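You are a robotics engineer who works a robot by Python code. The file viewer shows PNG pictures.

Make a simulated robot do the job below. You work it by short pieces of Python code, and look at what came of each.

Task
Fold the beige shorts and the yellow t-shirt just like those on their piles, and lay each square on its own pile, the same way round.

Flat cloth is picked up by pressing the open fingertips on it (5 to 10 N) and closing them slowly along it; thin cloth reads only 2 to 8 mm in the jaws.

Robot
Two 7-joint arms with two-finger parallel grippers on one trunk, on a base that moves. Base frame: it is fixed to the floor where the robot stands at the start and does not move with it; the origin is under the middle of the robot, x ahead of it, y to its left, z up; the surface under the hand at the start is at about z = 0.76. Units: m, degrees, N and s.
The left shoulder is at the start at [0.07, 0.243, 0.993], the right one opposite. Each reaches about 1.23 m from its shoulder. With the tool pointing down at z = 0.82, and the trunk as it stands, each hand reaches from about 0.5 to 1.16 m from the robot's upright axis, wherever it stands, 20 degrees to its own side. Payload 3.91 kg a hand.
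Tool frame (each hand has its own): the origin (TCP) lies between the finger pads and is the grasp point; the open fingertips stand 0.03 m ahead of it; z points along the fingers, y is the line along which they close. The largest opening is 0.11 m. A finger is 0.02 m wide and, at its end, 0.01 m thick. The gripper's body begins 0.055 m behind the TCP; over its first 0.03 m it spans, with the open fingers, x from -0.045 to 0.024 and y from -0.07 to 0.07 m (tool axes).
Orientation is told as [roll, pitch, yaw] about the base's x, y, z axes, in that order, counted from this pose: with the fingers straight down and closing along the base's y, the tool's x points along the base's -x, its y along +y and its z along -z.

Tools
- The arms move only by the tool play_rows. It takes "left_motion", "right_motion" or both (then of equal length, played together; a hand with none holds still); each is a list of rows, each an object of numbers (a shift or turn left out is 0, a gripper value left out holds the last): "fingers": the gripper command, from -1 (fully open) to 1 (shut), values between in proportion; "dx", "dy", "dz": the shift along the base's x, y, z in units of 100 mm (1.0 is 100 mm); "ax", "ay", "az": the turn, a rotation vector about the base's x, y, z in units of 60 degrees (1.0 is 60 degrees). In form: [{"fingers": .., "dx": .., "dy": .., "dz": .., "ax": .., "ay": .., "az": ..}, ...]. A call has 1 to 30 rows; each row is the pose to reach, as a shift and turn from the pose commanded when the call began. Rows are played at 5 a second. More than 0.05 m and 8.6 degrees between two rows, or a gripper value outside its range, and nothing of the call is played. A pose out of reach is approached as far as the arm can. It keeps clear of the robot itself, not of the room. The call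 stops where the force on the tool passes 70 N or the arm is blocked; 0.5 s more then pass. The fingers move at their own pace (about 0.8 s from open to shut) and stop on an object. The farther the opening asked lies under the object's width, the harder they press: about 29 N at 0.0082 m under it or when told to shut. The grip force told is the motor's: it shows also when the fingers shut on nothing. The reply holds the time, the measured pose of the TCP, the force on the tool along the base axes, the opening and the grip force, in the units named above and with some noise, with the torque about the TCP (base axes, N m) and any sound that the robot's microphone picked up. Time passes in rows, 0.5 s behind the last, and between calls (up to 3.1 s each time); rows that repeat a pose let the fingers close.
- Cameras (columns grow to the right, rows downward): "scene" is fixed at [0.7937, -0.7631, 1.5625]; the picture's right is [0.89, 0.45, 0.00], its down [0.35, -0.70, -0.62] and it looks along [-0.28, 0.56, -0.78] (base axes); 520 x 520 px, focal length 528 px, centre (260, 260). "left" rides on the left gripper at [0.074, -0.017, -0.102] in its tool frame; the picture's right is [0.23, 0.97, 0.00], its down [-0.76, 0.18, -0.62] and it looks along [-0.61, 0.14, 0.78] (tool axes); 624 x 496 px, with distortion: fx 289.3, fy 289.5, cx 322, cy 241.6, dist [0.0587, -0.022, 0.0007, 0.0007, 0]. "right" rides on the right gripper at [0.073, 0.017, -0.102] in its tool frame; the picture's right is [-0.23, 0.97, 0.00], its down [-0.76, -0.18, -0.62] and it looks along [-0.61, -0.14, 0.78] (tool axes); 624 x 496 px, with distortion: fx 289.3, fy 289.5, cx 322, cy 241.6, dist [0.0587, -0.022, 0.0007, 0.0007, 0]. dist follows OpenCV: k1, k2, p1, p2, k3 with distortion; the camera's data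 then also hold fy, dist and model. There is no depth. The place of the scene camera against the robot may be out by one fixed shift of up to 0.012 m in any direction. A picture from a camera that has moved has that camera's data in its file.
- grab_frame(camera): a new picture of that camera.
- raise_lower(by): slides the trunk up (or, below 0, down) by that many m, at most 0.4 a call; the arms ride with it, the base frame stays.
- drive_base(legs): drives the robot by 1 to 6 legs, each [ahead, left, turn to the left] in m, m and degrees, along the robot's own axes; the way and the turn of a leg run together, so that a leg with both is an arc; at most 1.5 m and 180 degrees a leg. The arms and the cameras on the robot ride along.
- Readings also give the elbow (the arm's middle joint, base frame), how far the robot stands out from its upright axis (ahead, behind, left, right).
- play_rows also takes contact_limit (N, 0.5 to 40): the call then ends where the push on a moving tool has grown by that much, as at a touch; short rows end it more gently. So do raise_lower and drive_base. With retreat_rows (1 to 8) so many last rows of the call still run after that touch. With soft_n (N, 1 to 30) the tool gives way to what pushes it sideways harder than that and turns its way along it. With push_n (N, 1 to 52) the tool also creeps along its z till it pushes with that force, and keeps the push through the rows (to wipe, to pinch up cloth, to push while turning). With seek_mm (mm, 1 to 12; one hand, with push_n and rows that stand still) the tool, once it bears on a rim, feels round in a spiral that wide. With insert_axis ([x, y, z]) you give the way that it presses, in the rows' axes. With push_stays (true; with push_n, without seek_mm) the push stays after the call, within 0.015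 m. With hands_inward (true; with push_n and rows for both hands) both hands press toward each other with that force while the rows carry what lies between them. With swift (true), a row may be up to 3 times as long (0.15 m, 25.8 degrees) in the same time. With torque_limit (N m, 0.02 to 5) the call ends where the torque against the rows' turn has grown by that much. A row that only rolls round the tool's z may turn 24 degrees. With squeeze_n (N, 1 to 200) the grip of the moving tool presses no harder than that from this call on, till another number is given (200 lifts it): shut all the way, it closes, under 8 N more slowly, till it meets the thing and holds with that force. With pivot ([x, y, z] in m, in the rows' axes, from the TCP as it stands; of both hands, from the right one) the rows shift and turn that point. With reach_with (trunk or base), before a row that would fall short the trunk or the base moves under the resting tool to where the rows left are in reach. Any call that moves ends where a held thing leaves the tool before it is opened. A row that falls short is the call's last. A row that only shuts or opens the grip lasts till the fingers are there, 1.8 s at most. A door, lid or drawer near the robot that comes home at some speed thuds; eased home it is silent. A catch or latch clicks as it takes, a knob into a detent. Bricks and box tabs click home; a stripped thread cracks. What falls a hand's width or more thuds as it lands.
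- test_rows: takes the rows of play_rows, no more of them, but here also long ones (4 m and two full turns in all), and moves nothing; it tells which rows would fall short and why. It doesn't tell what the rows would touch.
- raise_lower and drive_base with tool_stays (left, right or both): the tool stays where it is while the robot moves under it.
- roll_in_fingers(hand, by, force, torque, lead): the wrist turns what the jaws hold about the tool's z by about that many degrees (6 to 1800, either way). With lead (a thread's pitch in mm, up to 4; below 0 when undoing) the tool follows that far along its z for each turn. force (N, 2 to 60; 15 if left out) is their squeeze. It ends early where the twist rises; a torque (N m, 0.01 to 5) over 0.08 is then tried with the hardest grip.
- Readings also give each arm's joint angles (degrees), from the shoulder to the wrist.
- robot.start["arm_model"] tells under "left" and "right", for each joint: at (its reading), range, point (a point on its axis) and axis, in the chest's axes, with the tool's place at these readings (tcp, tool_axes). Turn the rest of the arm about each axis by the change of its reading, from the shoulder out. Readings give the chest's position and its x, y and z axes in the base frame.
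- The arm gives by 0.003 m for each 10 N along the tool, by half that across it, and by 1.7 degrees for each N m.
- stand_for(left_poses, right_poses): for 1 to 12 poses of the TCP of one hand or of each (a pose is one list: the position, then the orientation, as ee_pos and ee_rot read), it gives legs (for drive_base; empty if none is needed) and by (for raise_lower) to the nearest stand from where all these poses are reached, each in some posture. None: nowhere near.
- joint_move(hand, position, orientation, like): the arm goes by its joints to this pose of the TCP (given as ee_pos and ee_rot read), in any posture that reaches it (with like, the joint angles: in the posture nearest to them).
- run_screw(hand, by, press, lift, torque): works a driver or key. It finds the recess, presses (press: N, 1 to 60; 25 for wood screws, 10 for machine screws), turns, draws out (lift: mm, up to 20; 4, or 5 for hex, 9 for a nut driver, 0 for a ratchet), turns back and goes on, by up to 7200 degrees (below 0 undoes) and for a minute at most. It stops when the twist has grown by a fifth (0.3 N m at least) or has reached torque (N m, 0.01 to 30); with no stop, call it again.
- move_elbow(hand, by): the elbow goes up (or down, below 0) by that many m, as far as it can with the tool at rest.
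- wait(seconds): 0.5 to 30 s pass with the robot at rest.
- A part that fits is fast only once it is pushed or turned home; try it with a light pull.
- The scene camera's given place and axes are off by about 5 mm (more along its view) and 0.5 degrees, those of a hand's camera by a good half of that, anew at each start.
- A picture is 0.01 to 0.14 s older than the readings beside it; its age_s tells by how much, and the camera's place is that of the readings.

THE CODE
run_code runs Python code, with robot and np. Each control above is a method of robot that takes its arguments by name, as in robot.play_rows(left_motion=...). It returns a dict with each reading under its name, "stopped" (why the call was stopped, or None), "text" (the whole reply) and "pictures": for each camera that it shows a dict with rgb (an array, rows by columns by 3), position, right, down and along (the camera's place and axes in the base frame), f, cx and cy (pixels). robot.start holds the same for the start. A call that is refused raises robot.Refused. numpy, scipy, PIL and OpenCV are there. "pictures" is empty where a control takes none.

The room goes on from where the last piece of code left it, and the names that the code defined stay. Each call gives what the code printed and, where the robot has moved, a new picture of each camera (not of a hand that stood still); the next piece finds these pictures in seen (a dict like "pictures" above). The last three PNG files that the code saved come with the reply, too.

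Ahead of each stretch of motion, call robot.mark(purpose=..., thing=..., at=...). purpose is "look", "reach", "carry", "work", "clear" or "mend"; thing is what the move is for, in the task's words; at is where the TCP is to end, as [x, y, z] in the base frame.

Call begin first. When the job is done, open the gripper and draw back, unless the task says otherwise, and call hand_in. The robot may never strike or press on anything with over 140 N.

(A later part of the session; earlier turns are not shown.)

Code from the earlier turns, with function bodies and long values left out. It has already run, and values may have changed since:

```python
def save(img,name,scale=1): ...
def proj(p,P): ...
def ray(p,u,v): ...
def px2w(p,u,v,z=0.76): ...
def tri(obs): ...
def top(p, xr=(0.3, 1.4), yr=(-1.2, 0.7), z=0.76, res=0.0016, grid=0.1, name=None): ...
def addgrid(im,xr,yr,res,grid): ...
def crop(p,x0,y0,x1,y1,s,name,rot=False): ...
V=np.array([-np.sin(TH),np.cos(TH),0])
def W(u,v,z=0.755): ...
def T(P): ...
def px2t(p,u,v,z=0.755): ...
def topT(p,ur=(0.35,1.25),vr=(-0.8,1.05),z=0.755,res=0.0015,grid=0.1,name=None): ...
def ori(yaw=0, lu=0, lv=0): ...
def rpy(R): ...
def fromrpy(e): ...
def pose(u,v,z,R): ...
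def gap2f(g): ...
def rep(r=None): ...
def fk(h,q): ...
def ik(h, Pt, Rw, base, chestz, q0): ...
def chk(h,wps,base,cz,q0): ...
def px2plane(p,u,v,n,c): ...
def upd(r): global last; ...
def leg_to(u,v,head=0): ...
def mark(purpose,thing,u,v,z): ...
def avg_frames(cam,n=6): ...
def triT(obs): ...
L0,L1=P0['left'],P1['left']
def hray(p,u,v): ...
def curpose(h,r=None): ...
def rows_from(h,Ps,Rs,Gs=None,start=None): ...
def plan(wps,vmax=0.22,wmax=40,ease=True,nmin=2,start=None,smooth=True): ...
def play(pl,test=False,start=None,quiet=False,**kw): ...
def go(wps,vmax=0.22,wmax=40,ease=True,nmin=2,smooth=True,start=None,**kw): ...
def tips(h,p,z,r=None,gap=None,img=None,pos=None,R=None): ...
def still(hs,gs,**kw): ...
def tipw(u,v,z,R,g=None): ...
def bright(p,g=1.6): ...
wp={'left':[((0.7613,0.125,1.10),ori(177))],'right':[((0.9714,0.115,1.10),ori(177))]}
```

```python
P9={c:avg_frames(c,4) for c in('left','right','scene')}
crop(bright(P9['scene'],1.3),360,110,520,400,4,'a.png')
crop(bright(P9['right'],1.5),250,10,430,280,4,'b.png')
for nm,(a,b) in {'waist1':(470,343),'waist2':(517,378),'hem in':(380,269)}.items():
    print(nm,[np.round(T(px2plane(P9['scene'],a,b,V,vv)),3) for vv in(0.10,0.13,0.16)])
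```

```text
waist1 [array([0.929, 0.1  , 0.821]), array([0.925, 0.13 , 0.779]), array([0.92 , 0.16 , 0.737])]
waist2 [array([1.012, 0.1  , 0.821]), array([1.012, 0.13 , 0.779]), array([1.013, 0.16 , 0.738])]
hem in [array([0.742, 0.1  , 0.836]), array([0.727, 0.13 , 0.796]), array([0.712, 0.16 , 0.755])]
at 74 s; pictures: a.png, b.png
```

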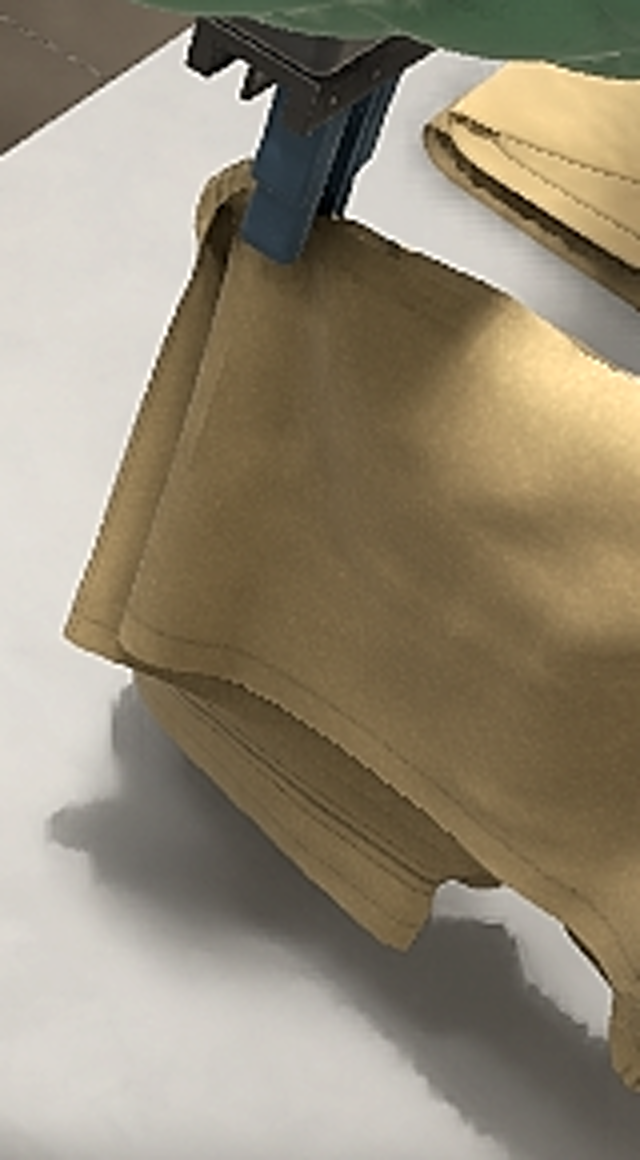

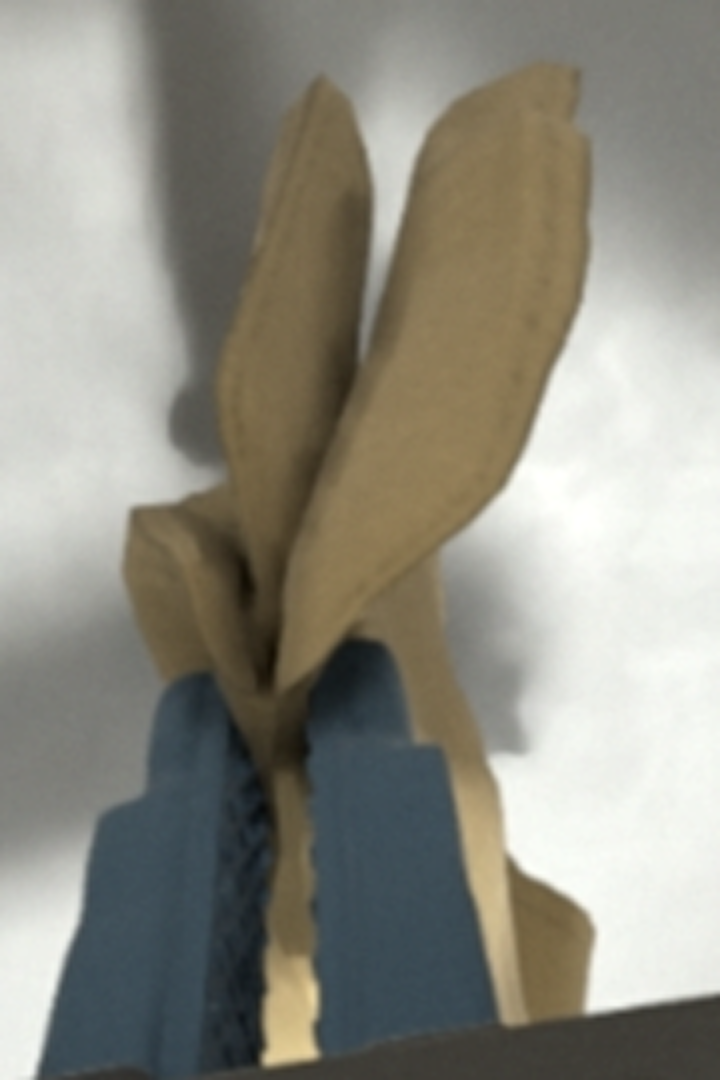

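```python
def pair(cu,cv,z,ang,half,lu=0,yawoff=0):
    # ang: gripper yaw; line from left to right hand lies along the tool's x
    d=np.array([-np.cos(np.radians(ang)),-np.sin(np.radians(ang))])*half
    R=ori(ang,lu)
    return tipw(cu-d[0],cv-d[1],z,R),tipw(cu+d[0],cv+d[1],z,R)
wl=[];wr=[]
for s in np.linspace(0,1,9)[1:]:
    a=177-87*min(1,s/0.9); cu=0.866+(0.975-0.866)*s**2.5; cv=0.12+(0.740-0.12)*np.sin(s*np.pi/2)**1.2; z=1.07+0.02*np.sin(min(1,s*2)*np.pi/2)-0.01*s**4
    l_,r_=pair(cu,cv,z,a,0.105,lu=20*s**2); wl.append(l_); wr.append(r_)
print([np.round(w[0],3) for w in wl],[np.round(w[0],3) for w in wr])
mark('carry','beige shorts',*wl[-1][0])
plc=plan({'left':wl,'right':wr},vmax=0.17)
lay=[(0.93,0.245,20),(0.87,0.205,22),(0.80,0.185,28),(0.735,0.14,37),(0.685,0.085,48),(0.66,0.045,57),(0.653,0.030,60)]
wl2=[];wr2=[]
for u,h,lu in lay:
    l_,r_=pair(u,0.740,0.783+h,90,0.105,lu); wl2.append(l_); wr2.append(r_)
play(plc,test=True)
play(plan({'left':wl+wl2,'right':wr+wr2},vmax=0.17),test=True)
```

```text
[array([0.765, 0.235, 1.108]), array([0.775, 0.364, 1.114]), array([0.793, 0.493, 1.118]), array([0.817, 0.611, 1.119]), array([0.849, 0.711, 1.118]), array([0.887, 0.785, 1.116]), array([0.932, 0.831, 1.113]), array([0.965, 0.845, 1.108])] [array([0.968, 0.18 , 1.108]), array([0.962, 0.268, 1.114]), array([0.955, 0.36 , 1.118]), array([0.948, 0.447, 1.119]), array([0.943, 0.523, 1.118]), array([0.94 , 0.582, 1.116]), array([0.941, 0.621, 1.113]), array([0.965, 0.635, 1.108])]
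25 rows: every row is in reach
39 rows: left hand would fall short: row 28 (row 28: joint 5 at its end (1 is at the shoulder); short by 0.006 m and 1.0 degrees; another posture of the arm reaches the last pose; with reach_with the robot looks for a place from which the rows are in reach)
at 74 s; pictures: scene
```

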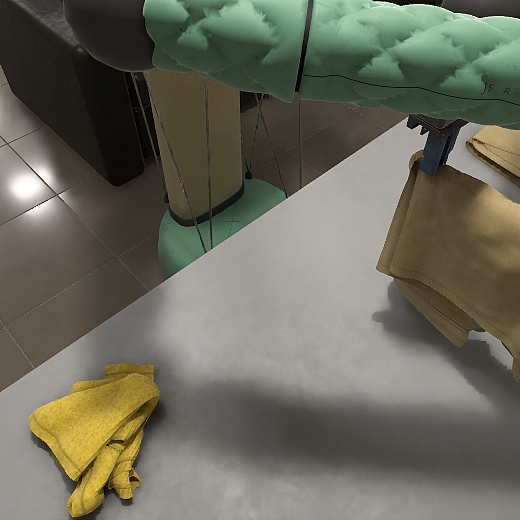

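```python
mark('carry','beige shorts',*wl[-1][0])
r=play(plc)
```

```text
t 80.4 stopped None
left T [0.9652 0.8451 1.1072] rpyT [-20.    0.   89.8] F [ 0.2  0.1 -1.2] gap 0.0098 grip 23.5 q [103.8, 57.1, -108.9, 83.7, -91.5, 65.3, -62.3] elb [0.42 1.02 1.35]
right T [0.966  0.6356 1.1076] rpyT [-20.    0.   90.2] F [ 0.1  0.4 -0.9] gap 0.0073 grip 27.3 q [99.6, -8.0, -105.4, 57.0, 88.4, -72.1, -23.7] elb [0.62 0.21 1.36]
base T [0.028 0.344] head -0.3 chest z 1.2822 out [0.97, 0.27, 0.77, 0.31]
at 80 s; pictures: scene, right, left
```

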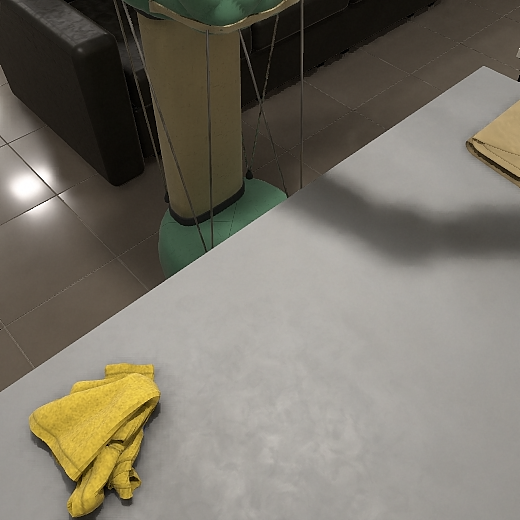

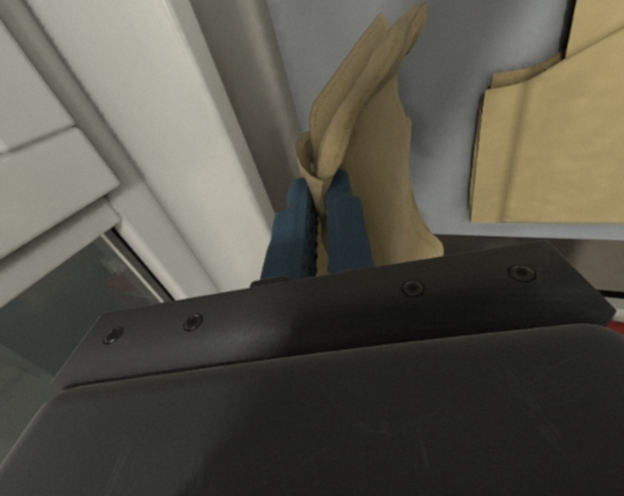

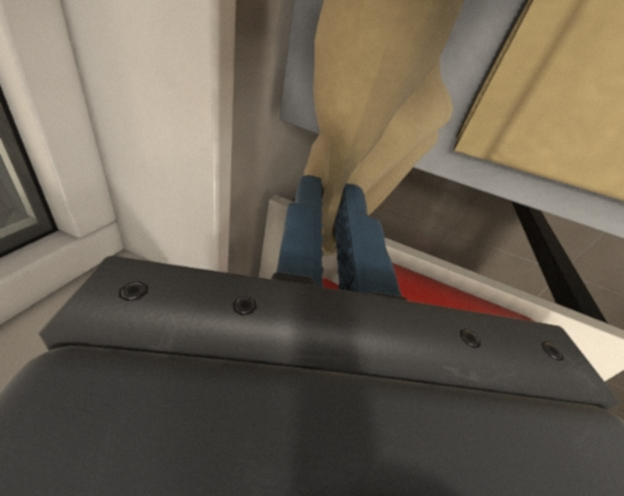

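```python
P10=dict(seen)
print('far left',triT([(P10['right'],471,221),(P10['left'],455.5,151),(L1,440+588/5,895/5)]))
print('waist outer',triT([(P10['right'],485,90),(L1,487,164.4),(L0,398,298)]))
print('hem inner',triT([(P10['right'],443,250),(P10['left'],452,116)]))
for lf in (45,50):
    lay=[(0.94,0.250,20),(0.875,0.208,22),(0.805,0.187,26),(0.74,0.142,32),(0.69,0.088,40),(0.662,0.047,lf-2),(0.652,0.031,lf)]
    wl2=[];wr2=[]
    for u,h,lu in lay:
        l_,r_=pair(u,0.740,0.783+h,90,0.105,lu); wl2.append(l_); wr2.append(r_)
    play(plan({'left':wl2,'right':wr2},vmax=0.12),test=True)
```

```text
far left (array([0.8851, 0.8741, 0.7845]), [[0.4, 2.8], [-0.8, -2.1], [-0.7, -0.9]])
waist outer (array([0.8862, 0.6815, 0.7896]), [[1.6, 2.6], [-0.0, -0.4], [-1.9, 0.1]])
hem inner (array([0.9201, 0.8186, 0.9121]), [[1.1, 0.2], [-1.3, -0.7]])
21 rows: every row is in reach
21 rows: every row is in reach
at 84 s; pictures: scene
```

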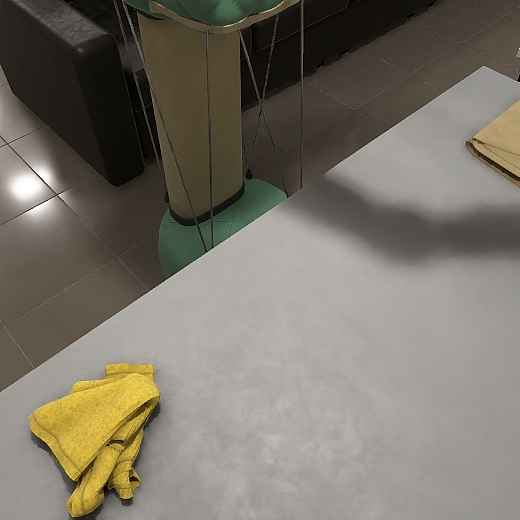

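```python
def laywp(lay,cv=0.738,z0=0.786,half=0.105,ang=90):
    a=[pair(u,cv,z0+h,ang,half,lu) for u,h,lu in lay]; return {'left':[x[0] for x in a],'right':[x[1] for x in a]}
mark('carry','beige shorts',0.875,0.843,1.01)
r=go(laywp([(0.98,0.25,21),(0.96,0.222,22),(0.925,0.210,24),(0.885,0.195,27)]),vmax=0.09)
```

```text
11 rows: every row is in reach
t 87.0 stopped None
left T [0.8706 0.8437 1.009 ] rpyT [-26.8   0.3  90.1] F [ 0.3 -0.2 -1.1] gap 0.0098 grip 22.8 q [99.0, 67.2, -111.6, 100.3, -106.8, 54.2, -49.5] elb [0.34 1.07 1.31]
right T [0.8707 0.6334 1.0081] rpyT [-27.    0.2  90. ] F [ 0.2  0.4 -1. ] gap 0.0073 grip 27.2 q [98.7, -4.8, -112.4, 76.7, 75.0, -66.1, -1.8] elb [0.63 0.18 1.35]
base T [0.028 0.344] head -0.3 chest z 1.2823 out [0.87, 0.27, 0.82, 0.31]
at 87 s; pictures: scene, right, left
```

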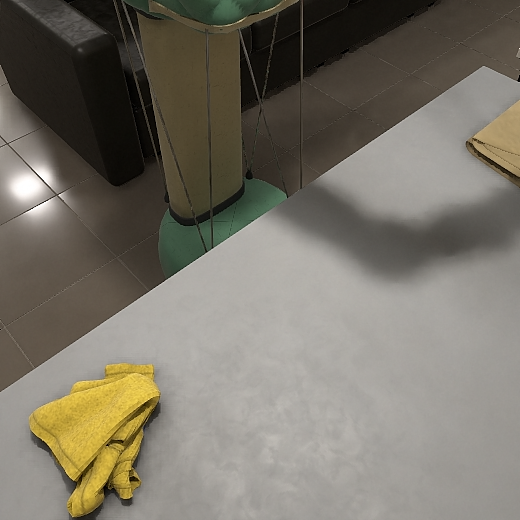

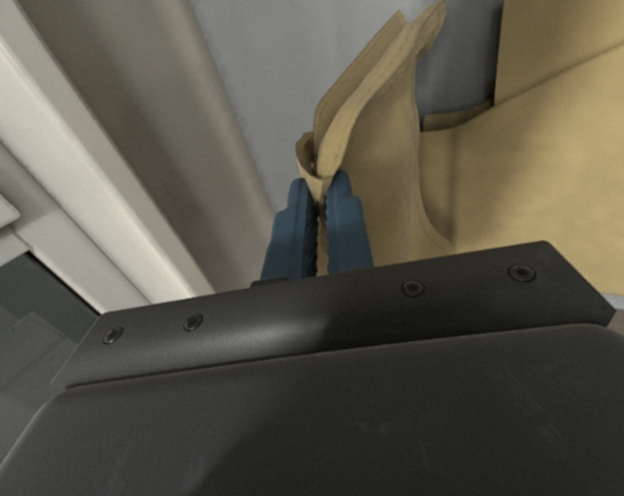

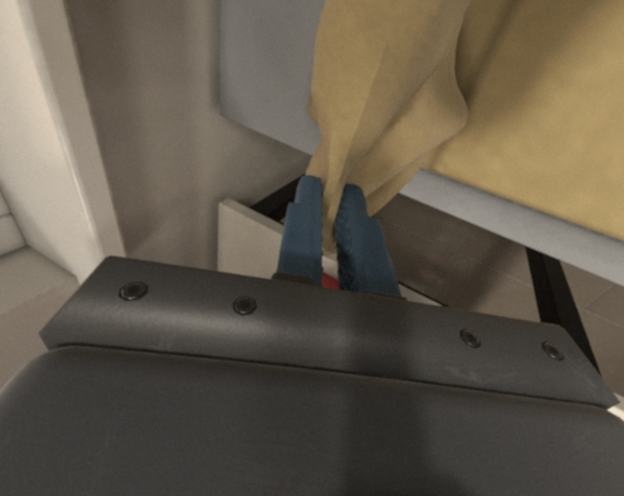

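```python
P11={c:avg_frames(c,3) for c in('left','right')}
crop(bright(P11['right'],1.4),270,0,520,280,4,'a.png')
crop(bright(P11['left'],1.4),270,0,520,280,4,'b.png')
print('hem inner',triT([(P11['right'],455,252),(P11['left'],467,120)]))
for z in(0.80,0.81,0.82): print(px2t(P11['right'],445,3,z),px2t(P11['right'],402,12,z),px2t(P11['right'],418,125,z))
```

```text
hem inner (array([0.8365, 0.8153, 0.8094]), [[1.3, 0.3], [-1.4, -0.8]])
[0.85852908 0.57947108 0.8       ] [0.89006865 0.57805006 0.8       ] [0.87901293 0.66629012 0.8       ]
[0.85682079 0.57881458 0.81      ] [0.88727913 0.57744227 0.81      ] [0.87660242 0.66265731 0.81      ]
[0.85511251 0.57815807 0.82      ] [0.88448961 0.57683448 0.82      ] [0.87419191 0.65902449 0.82      ]
at 87 s; pictures: a.png, b.png
```

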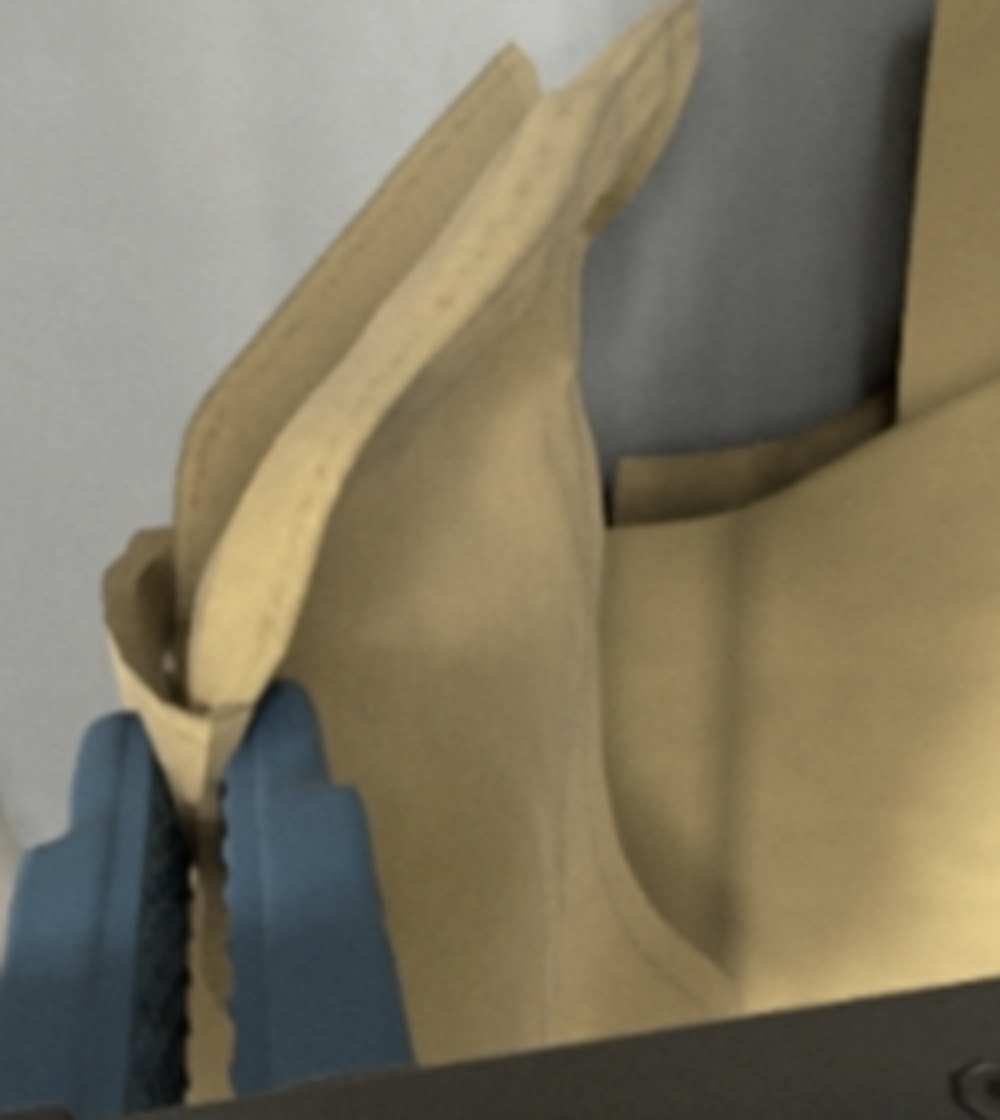

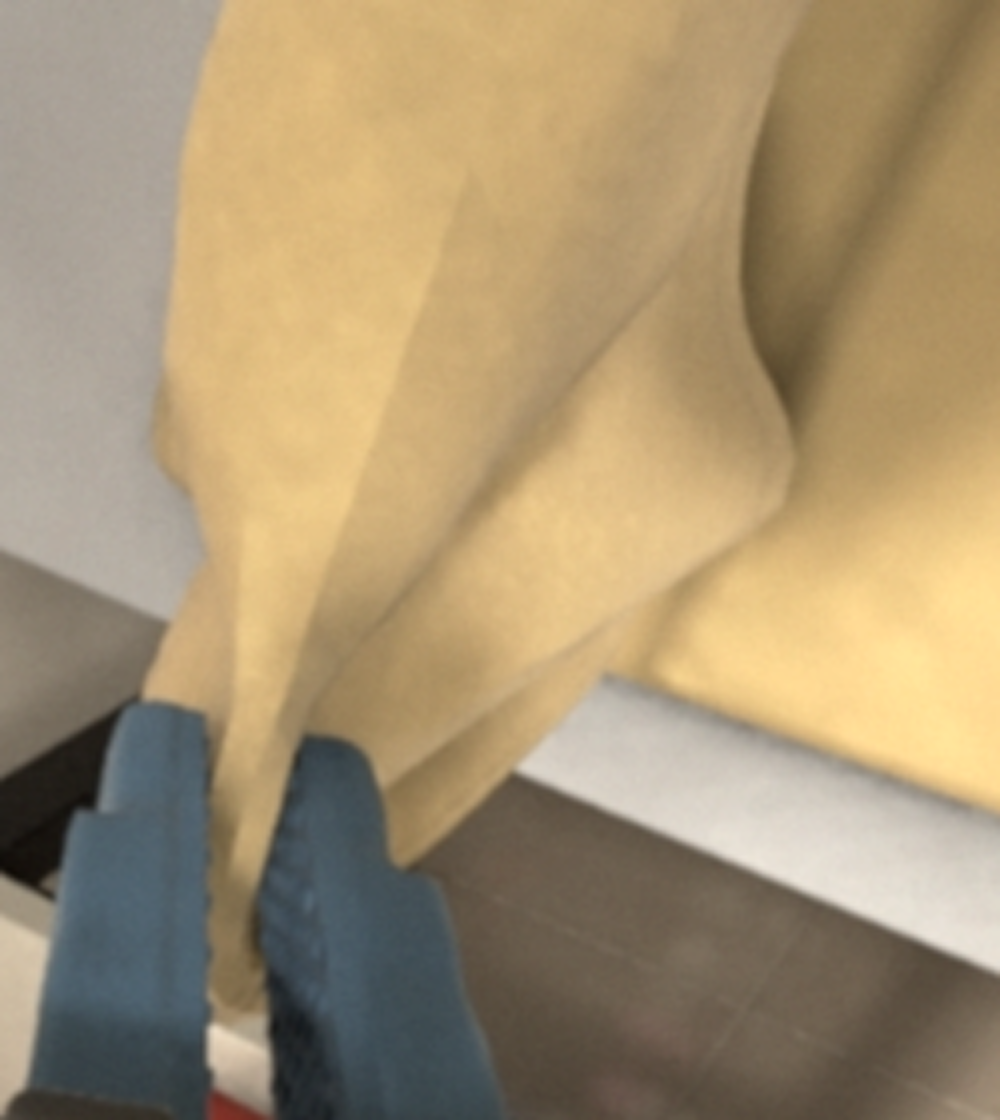

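```python
mark('carry','beige shorts',0.71,0.843,0.925)
r=go(laywp([(0.862,0.174,28),(0.82,0.164,30),(0.775,0.146,33),(0.725,0.112,37)]),vmax=0.08)
P12={c:avg_frames(c,3) for c in('left','right')}
crop(bright(P12['right'],1.3),150,0,620,280,2.4,'a.png')
```

```text
14 rows: every row is in reach
t 90.7 stopped None
left T [0.707  0.8426 0.9222] rpyT [-36.9  -0.3  90.1] F [ 0.6  0.  -0.5] gap 0.0098 grip 22.4 q [89.9, 82.0, -114.5, 120.7, -138.3, 45.4, -28.8] elb [0.21 1.11 1.27]
right T [0.707  0.6322 0.922 ] rpyT [-36.8  -0.1  90. ] F [ 0.5 -0.2 -0.9] gap 0.0073 grip 26.5 q [98.1, -7.6, -120.1, 97.1, 56.0, -70.9, 28.3] elb [0.63 0.2  1.34]
base T [0.028 0.344] head -0.3 chest z 1.2832 out [0.7, 0.27, 0.87, 0.31]
at 91 s; pictures: scene, right, left, a.png
```

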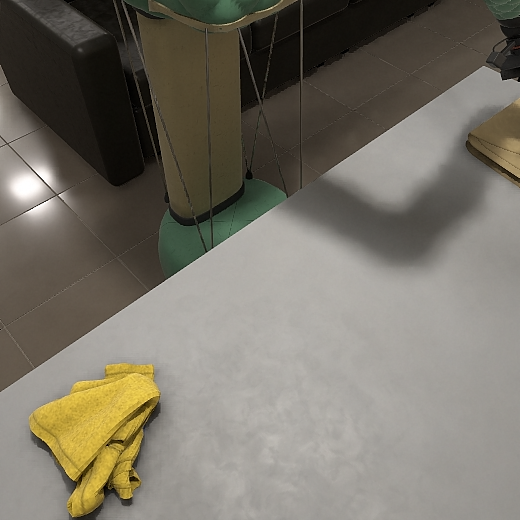

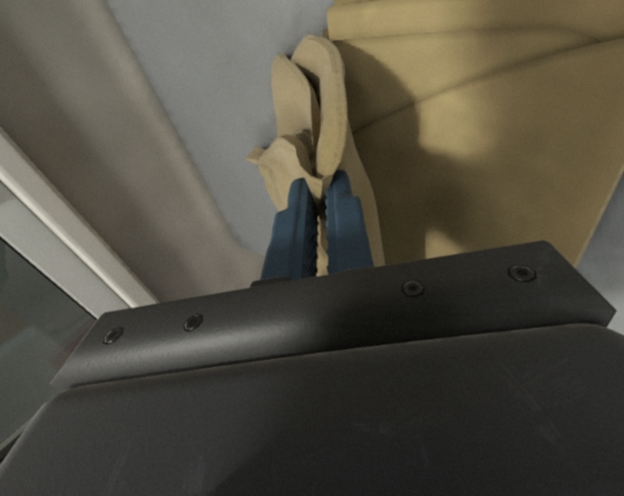

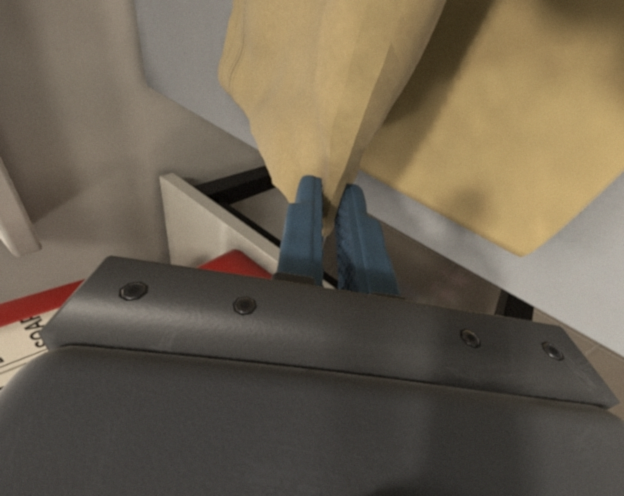

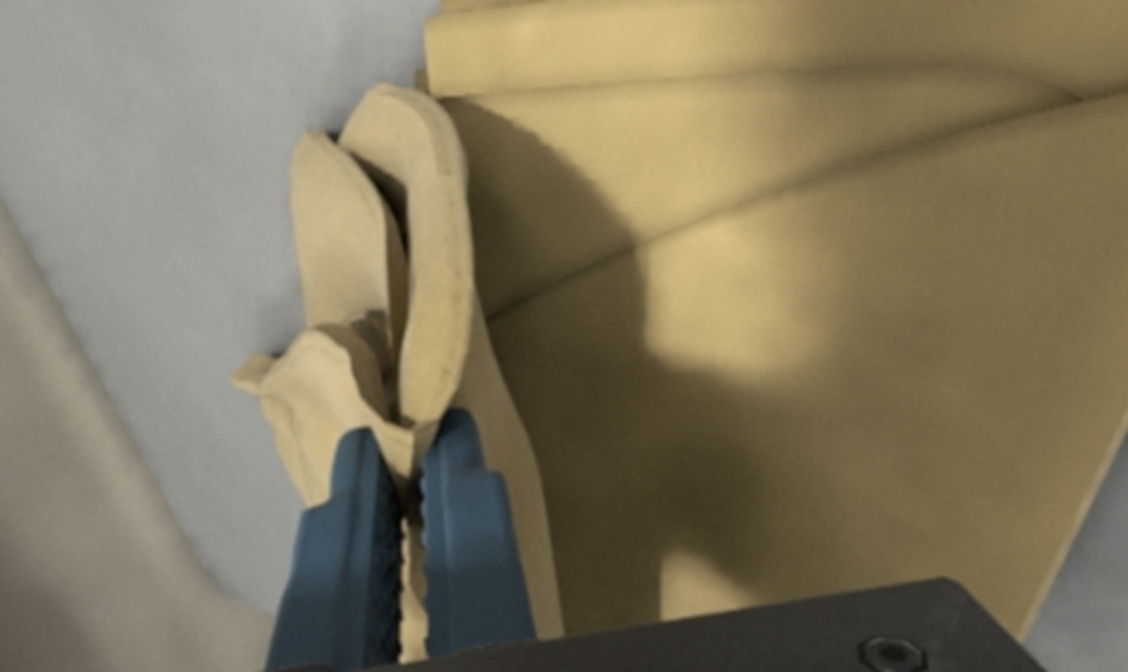

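```python
print('near left',px2t(P12['left'],523,255,0.784),triT([(P12['left'],523,255),(L0,360+1122/5,145+548/5)]))
mark('carry','beige shorts',0.635,0.843,0.837)
r=go(laywp([(0.688,0.075,42),(0.665,0.046,46),(0.658,0.031,48)]),vmax=0.08)
P13={c:avg_frames(c,3) for c in('left','right')}
topT(bright(P13['right'],1.2),(0.55,1.0),(0.5,0.95),z=0.795,res=0.0006,grid=0.05,name='a.png')
topT(bright(P13['left'],1.2),(0.55,1.0),(0.5,0.95),z=0.795,res=0.0006,grid=0.05,name='b.png')
```

```text
near left [0.61797898 0.87307252 0.784     ] (array([0.6196, 0.8714, 0.7868]), [[-1.3, -1.2], [0.8, -0.2]])
9 rows: every row is in reach
t 98.9 stopped None
left T [0.6354 0.8426 0.8372] rpyT [-48.4   0.2  90. ] F [ 1.5  0.6 -0.2] gap 0.0098 grip 22.9 q [-19.5, 42.0, 9.5, 123.5, -151.2, 54.8, -70.5] elb [0.   0.95 0.9 ]
right T [0.6363 0.6335 0.8371] rpyT [-48.    0.1  90. ] F [ 1.2 -0.4  0.3] gap 0.007 grip 25.4 q [84.8, -9.3, -121.3, 99.5, 35.0, -86.1, 36.1] elb [0.62 0.22 1.22]
base T [0.028 0.344] head -0.3 chest z 1.2829 out [0.68, 0.27, 0.71, 0.32]
at 99 s; pictures: scene, right, left, a.png, b.png
```

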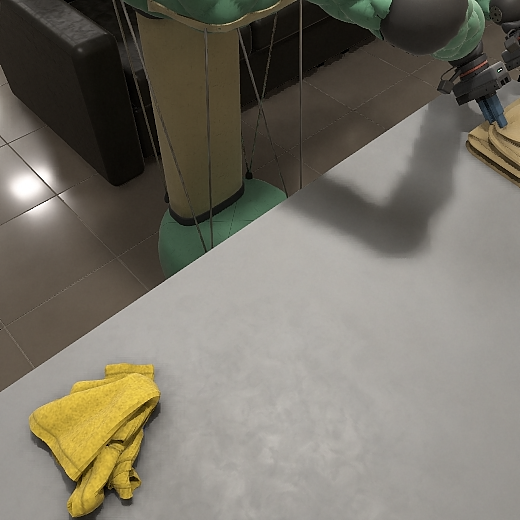

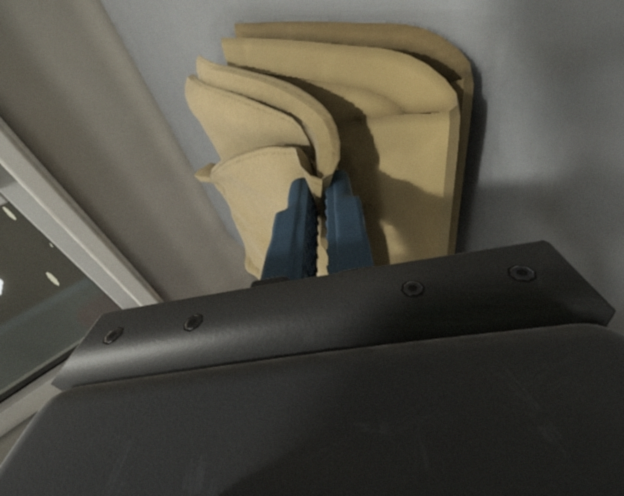

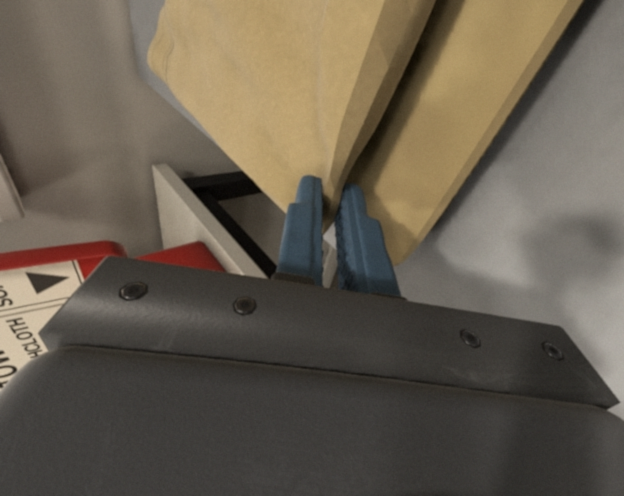

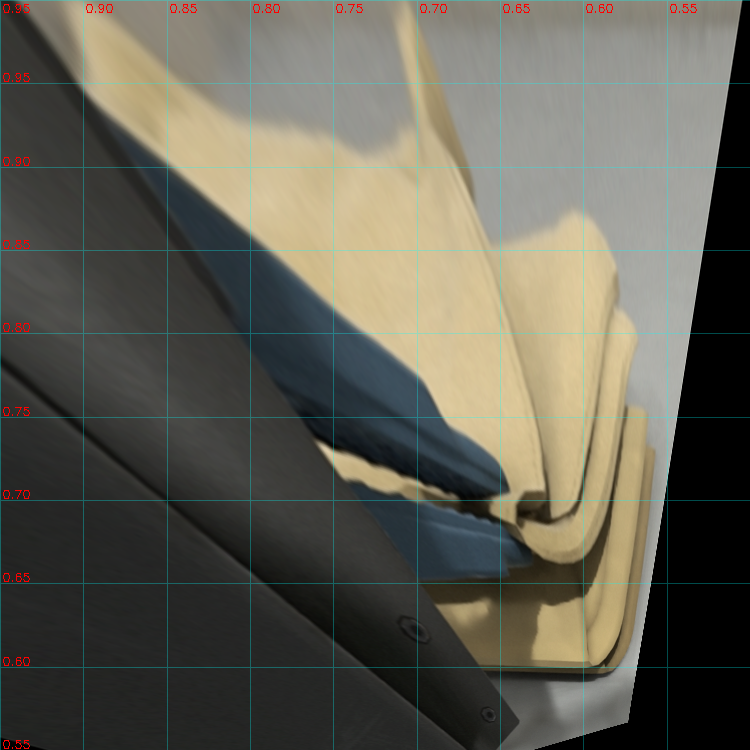

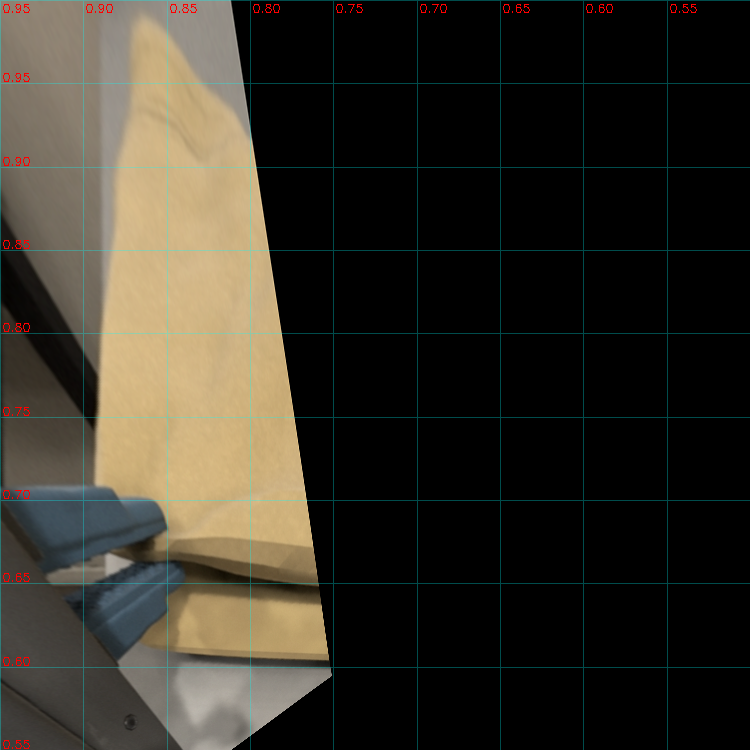

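```python
crop(bright(P13['right'],1.3),170,0,490,300,3.4,'a.png')
crop(bright(P13['left'],1.2),120,0,460,290,3.2,'b.png')
R_=P13['right'];L_=P13['left']
print('pile outer hem',triT([(R_,221.5,43),(L1,459,119.4),(L0,379,245)]))
for z in(0.780,0.785,0.79,0.80): print(z,'our hem1',np.round(px2t(R_,198,58,z),3),'hem2',np.round(px2t(R_,187,78,z),3),'waist mid',np.round(px2t(R_,230,215,z),3),'waist L',np.round(px2t(L_,149,60,z),3))
print(triT([(R_,250,275),(L_,149,60)]))
```

```text
pile outer hem (array([0.8081, 0.5693, 0.7725]), [[-1.5, 7.9], [-0.5, -0.8], [-1.4, -1.4]])
0.78 our hem1 [0.838 0.57  0.78 ] hem2 [0.885 0.584 0.78 ] waist mid [0.979 0.781 0.78 ] waist L [1.027 0.872 0.78 ]
0.785 our hem1 [0.825 0.57  0.785] hem2 [0.871 0.583 0.785] waist mid [0.96  0.771 0.785] waist L [1.011 0.869 0.785]
0.79 our hem1 [0.812 0.569 0.79 ] hem2 [0.856 0.582 0.79 ] waist mid [0.941 0.761 0.79 ] waist L [0.994 0.865 0.79 ]
0.8 our hem1 [0.787 0.569 0.8  ] hem2 [0.826 0.58  0.8  ] waist mid [0.903 0.742 0.8  ] waist L [0.962 0.858 0.8  ]
(array([0.9038, 0.845 , 0.816 ]), [[-1.0, 0.3], [2.0, 0.6]])
at 99 s; pictures: a.png, b.png
```

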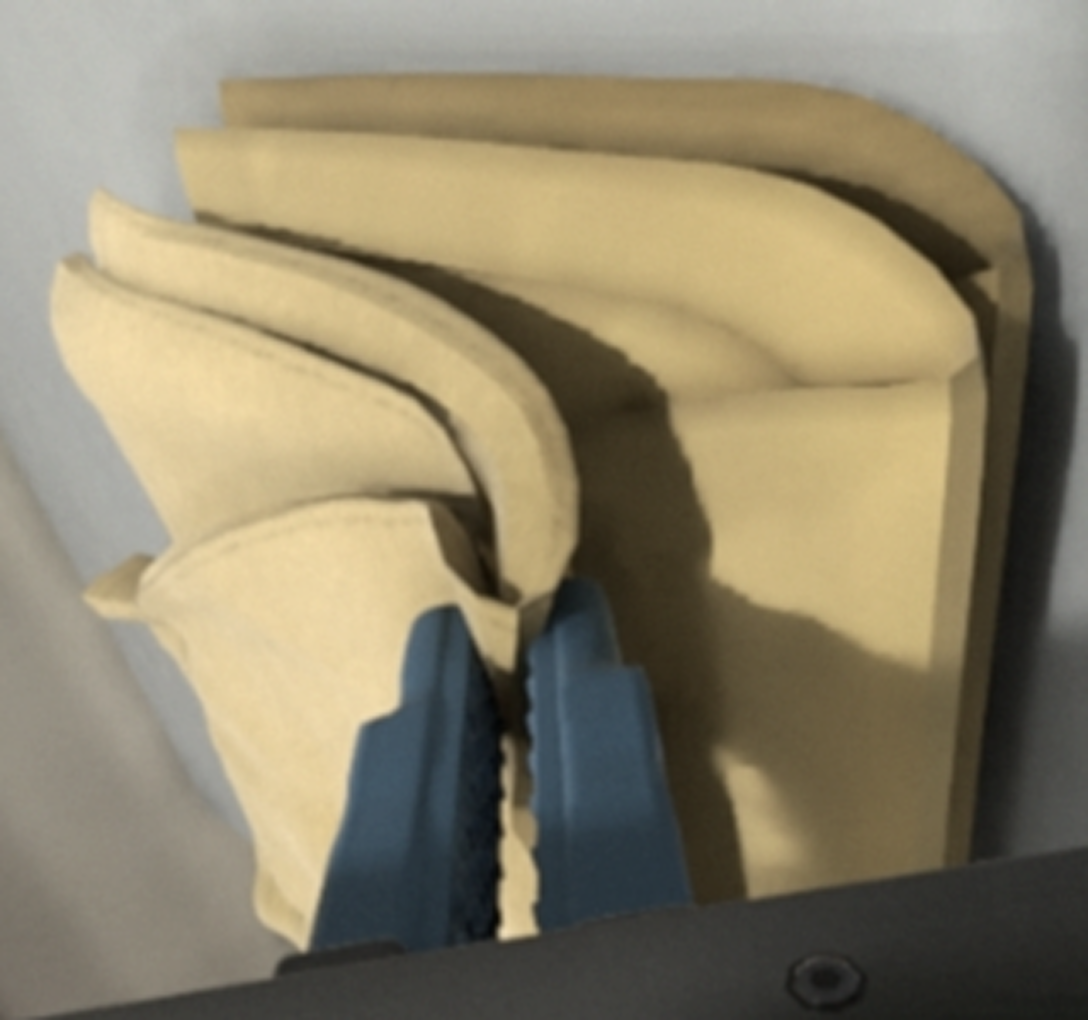

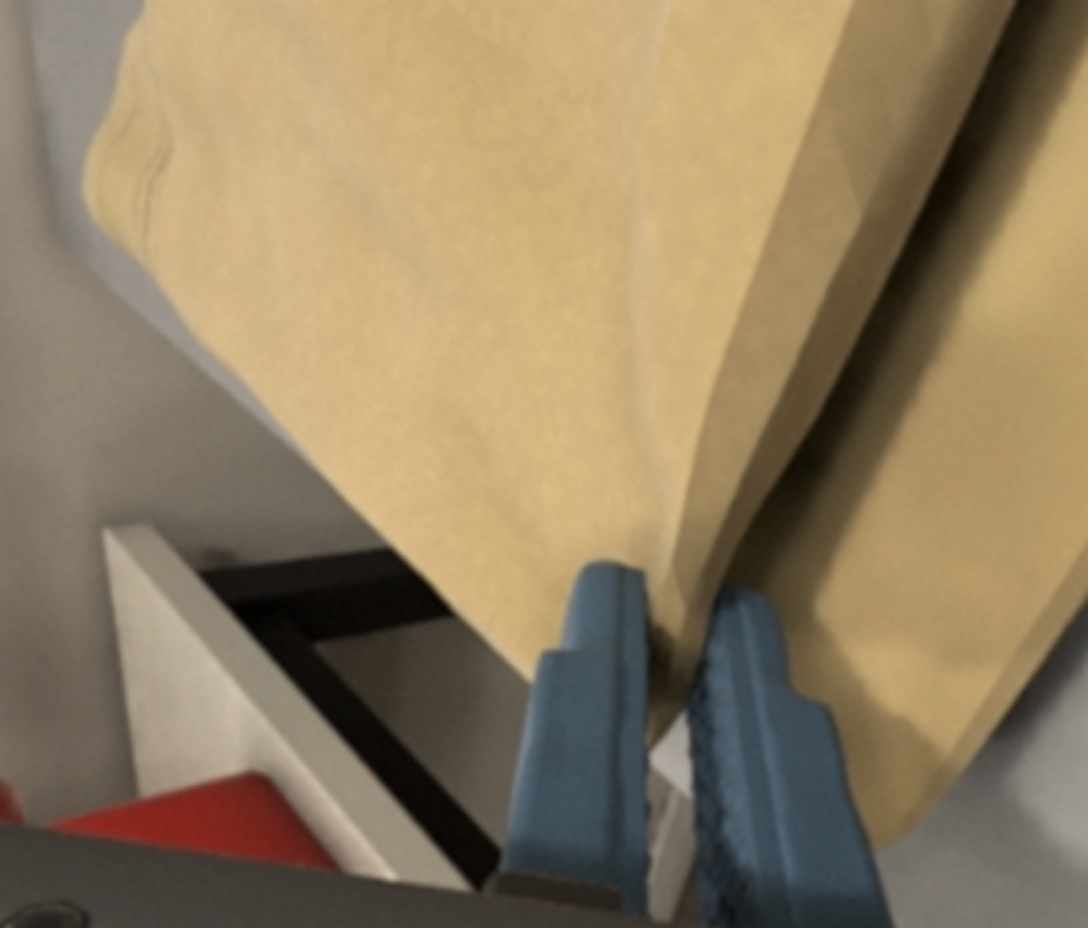

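```python
mark('carry','beige shorts',0.618,0.843,0.834)
r=go(laywp([(0.640,0.028,48)]),vmax=0.04,quiet=True)
mark('clear','beige shorts',0.58,0.843,0.875)
r=still(['left','right'],[0.032])
wp=laywp([(0.615,0.047,48),(0.585,0.08,46)])
r=go(wp,vmax=0.08)
```

```text
3 rows: every row is in reach
7 rows: every row is in reach
t 103.4 stopped None
left T [0.5631 0.8431 0.8873] rpyT [-46.1   0.1  89.9] F [0.4 0.6 0. ] gap 0.0318 grip 0.0 q [-29.4, 43.7, 18.8, 133.2, -147.1, 59.6, -69.1] elb [-0.05  0.97  0.93]
right T [0.5635 0.6336 0.8869] rpyT [-46.2  -0.2  90.1] F [0.3 0.  0.1] gap 0.0322 grip 0.0 q [86.5, -9.8, -117.3, 108.2, 38.8, -93.3, 38.7] elb [0.62 0.22 1.23]
base T [0.028 0.344] head -0.3 chest z 1.2815 out [0.68, 0.27, 0.72, 0.32]
at 103 s; pictures: scene, right, left
```

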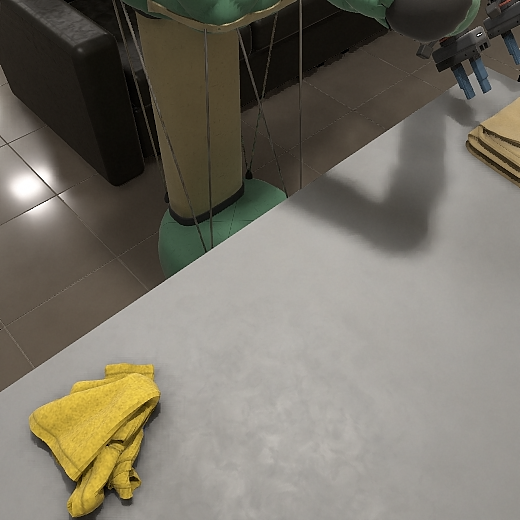

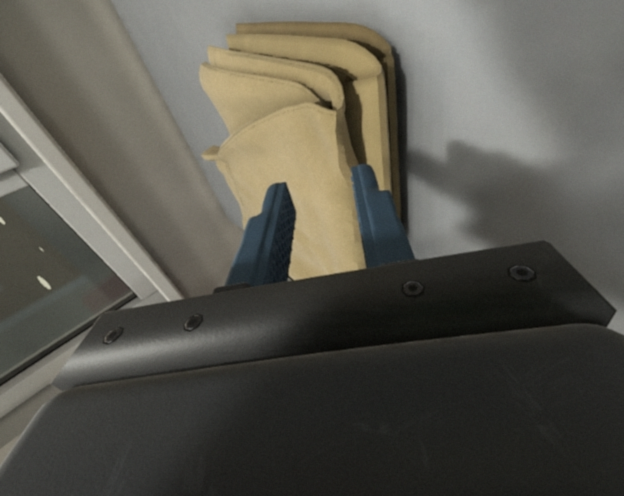

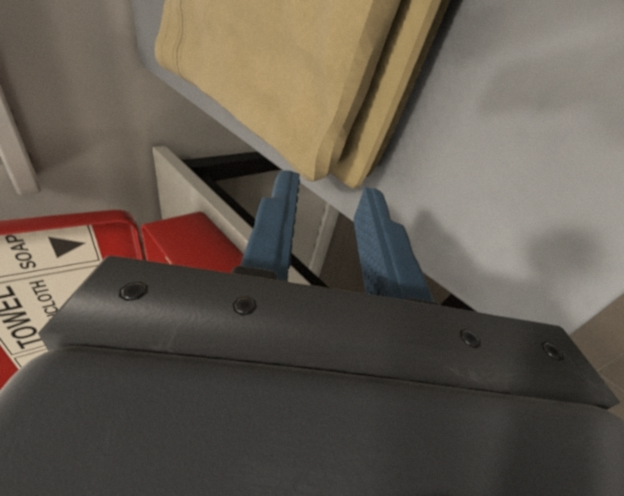

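```python
mark('reach','yellow t-shirt',0.54,-0.17,1.02)
r=go({'right':[((0.56,0.58,0.96),ori(80,35),0.04),((0.60,0.2,1.03),ori(35,10),0.04),((0.54,-0.17,1.02),ori(0),0.04)]},vmax=0.24)
q,ep,er,el=ik('left',(0.60,0.68,1.10),ori(0),(0.028,0.344,0),1.282,[95,70,-100,125,-90,80,-110]); print(np.round(q),ep,el)
mark('clear','beige shorts',0.60,0.68,1.10)
pl=plan({'left':[((0.56,0.83,0.97),ori(80,38),0.04),((0.60,0.68,1.10),ori(0),0.04)]}); play(pl,test=True)
```

```text
20 rows: every row is in reach
t 108.6 stopped None
left T [0.5635 0.8413 0.8881] rpyT [-46.1   0.   89.9] F [ 0.7  0.5 -0.1] gap 0.0318 grip 0.1 q [-29.3, 43.8, 18.7, 132.5, -146.7, 59.1, -69.4] elb [-0.05  0.97  0.93]
right T [ 0.5402 -0.1698  1.0191] rpyT [ 0.2  0.1 -0. ] F [ 0.2 -0.2  0.1] gap 0.0403 grip 0.0 q [81.0, 90.9, -90.1, 128.5, 84.4, -82.6, 37.6] elb [ 0.12 -0.44  1.28]
base T [0.028 0.344] head -0.3 chest z 1.2826 out [0.57, 0.27, 0.72, 0.87]
[  98.   71.  -99.  130.  -88.   88. -121.] 0.00018284879983098562 [0.31060097 1.08801179 1.30853635]
15 rows: every row is in reach
at 109 s; pictures: scene, right
```

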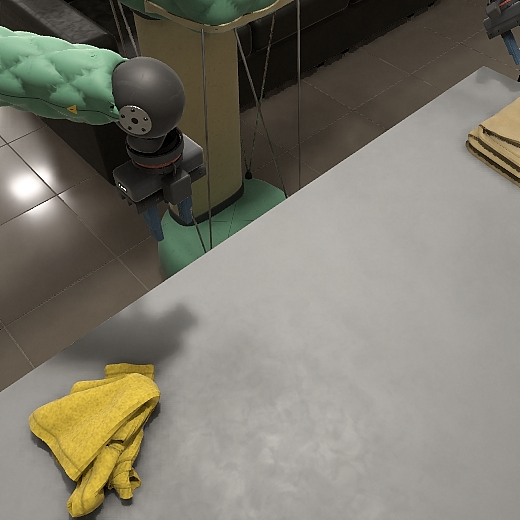

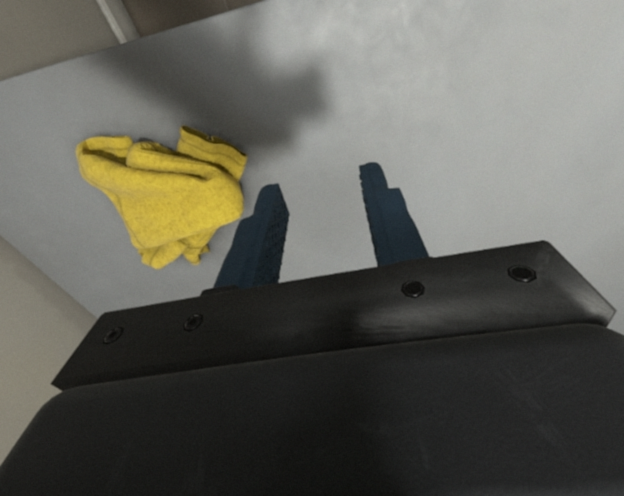

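```python
P14={'right':avg_frames('right',4),'scene':avg_frames('scene',4)}
mark('clear','beige shorts',0.60,0.68,1.10)
r=play(pl)
P14['left']=avg_frames('left',4)
topT(bright(P14['left'],1.1),(0.53,0.98),(0.5,0.95),z=0.80,res=0.0005,grid=0.05,name='a.png')
crop(bright(P14['right'],1.2),60,110,270,290,5,'b.png')
crop(P14['scene'],15,350,175,520,6,'c.png')
```

```text
t 112.2 stopped None
left T [0.5995 0.6794 1.0995] rpyT [ 0.  -0.3 -0. ] F [-0.  -0.4  0.1] gap 0.0399 grip 0.1 q [-35.0, 123.0, 25.5, 131.1, -78.2, 62.2, -124.3] elb [0.31 1.03 1.52]
right T [ 0.54   -0.1697  1.0197] rpyT [ 0.1  0.1 -0. ] F [0.4 0.1 0.4] gap 0.0403 grip 0.0 q [81.1, 91.3, -90.0, 128.9, 84.4, -82.7, 37.7] elb [ 0.12 -0.44  1.28]
base T [0.028 0.344] head -0.3 chest z 1.282 out [0.63, 0.27, 0.78, 0.87]
at 112 s; pictures: scene, left, a.png, b.png, c.png
```

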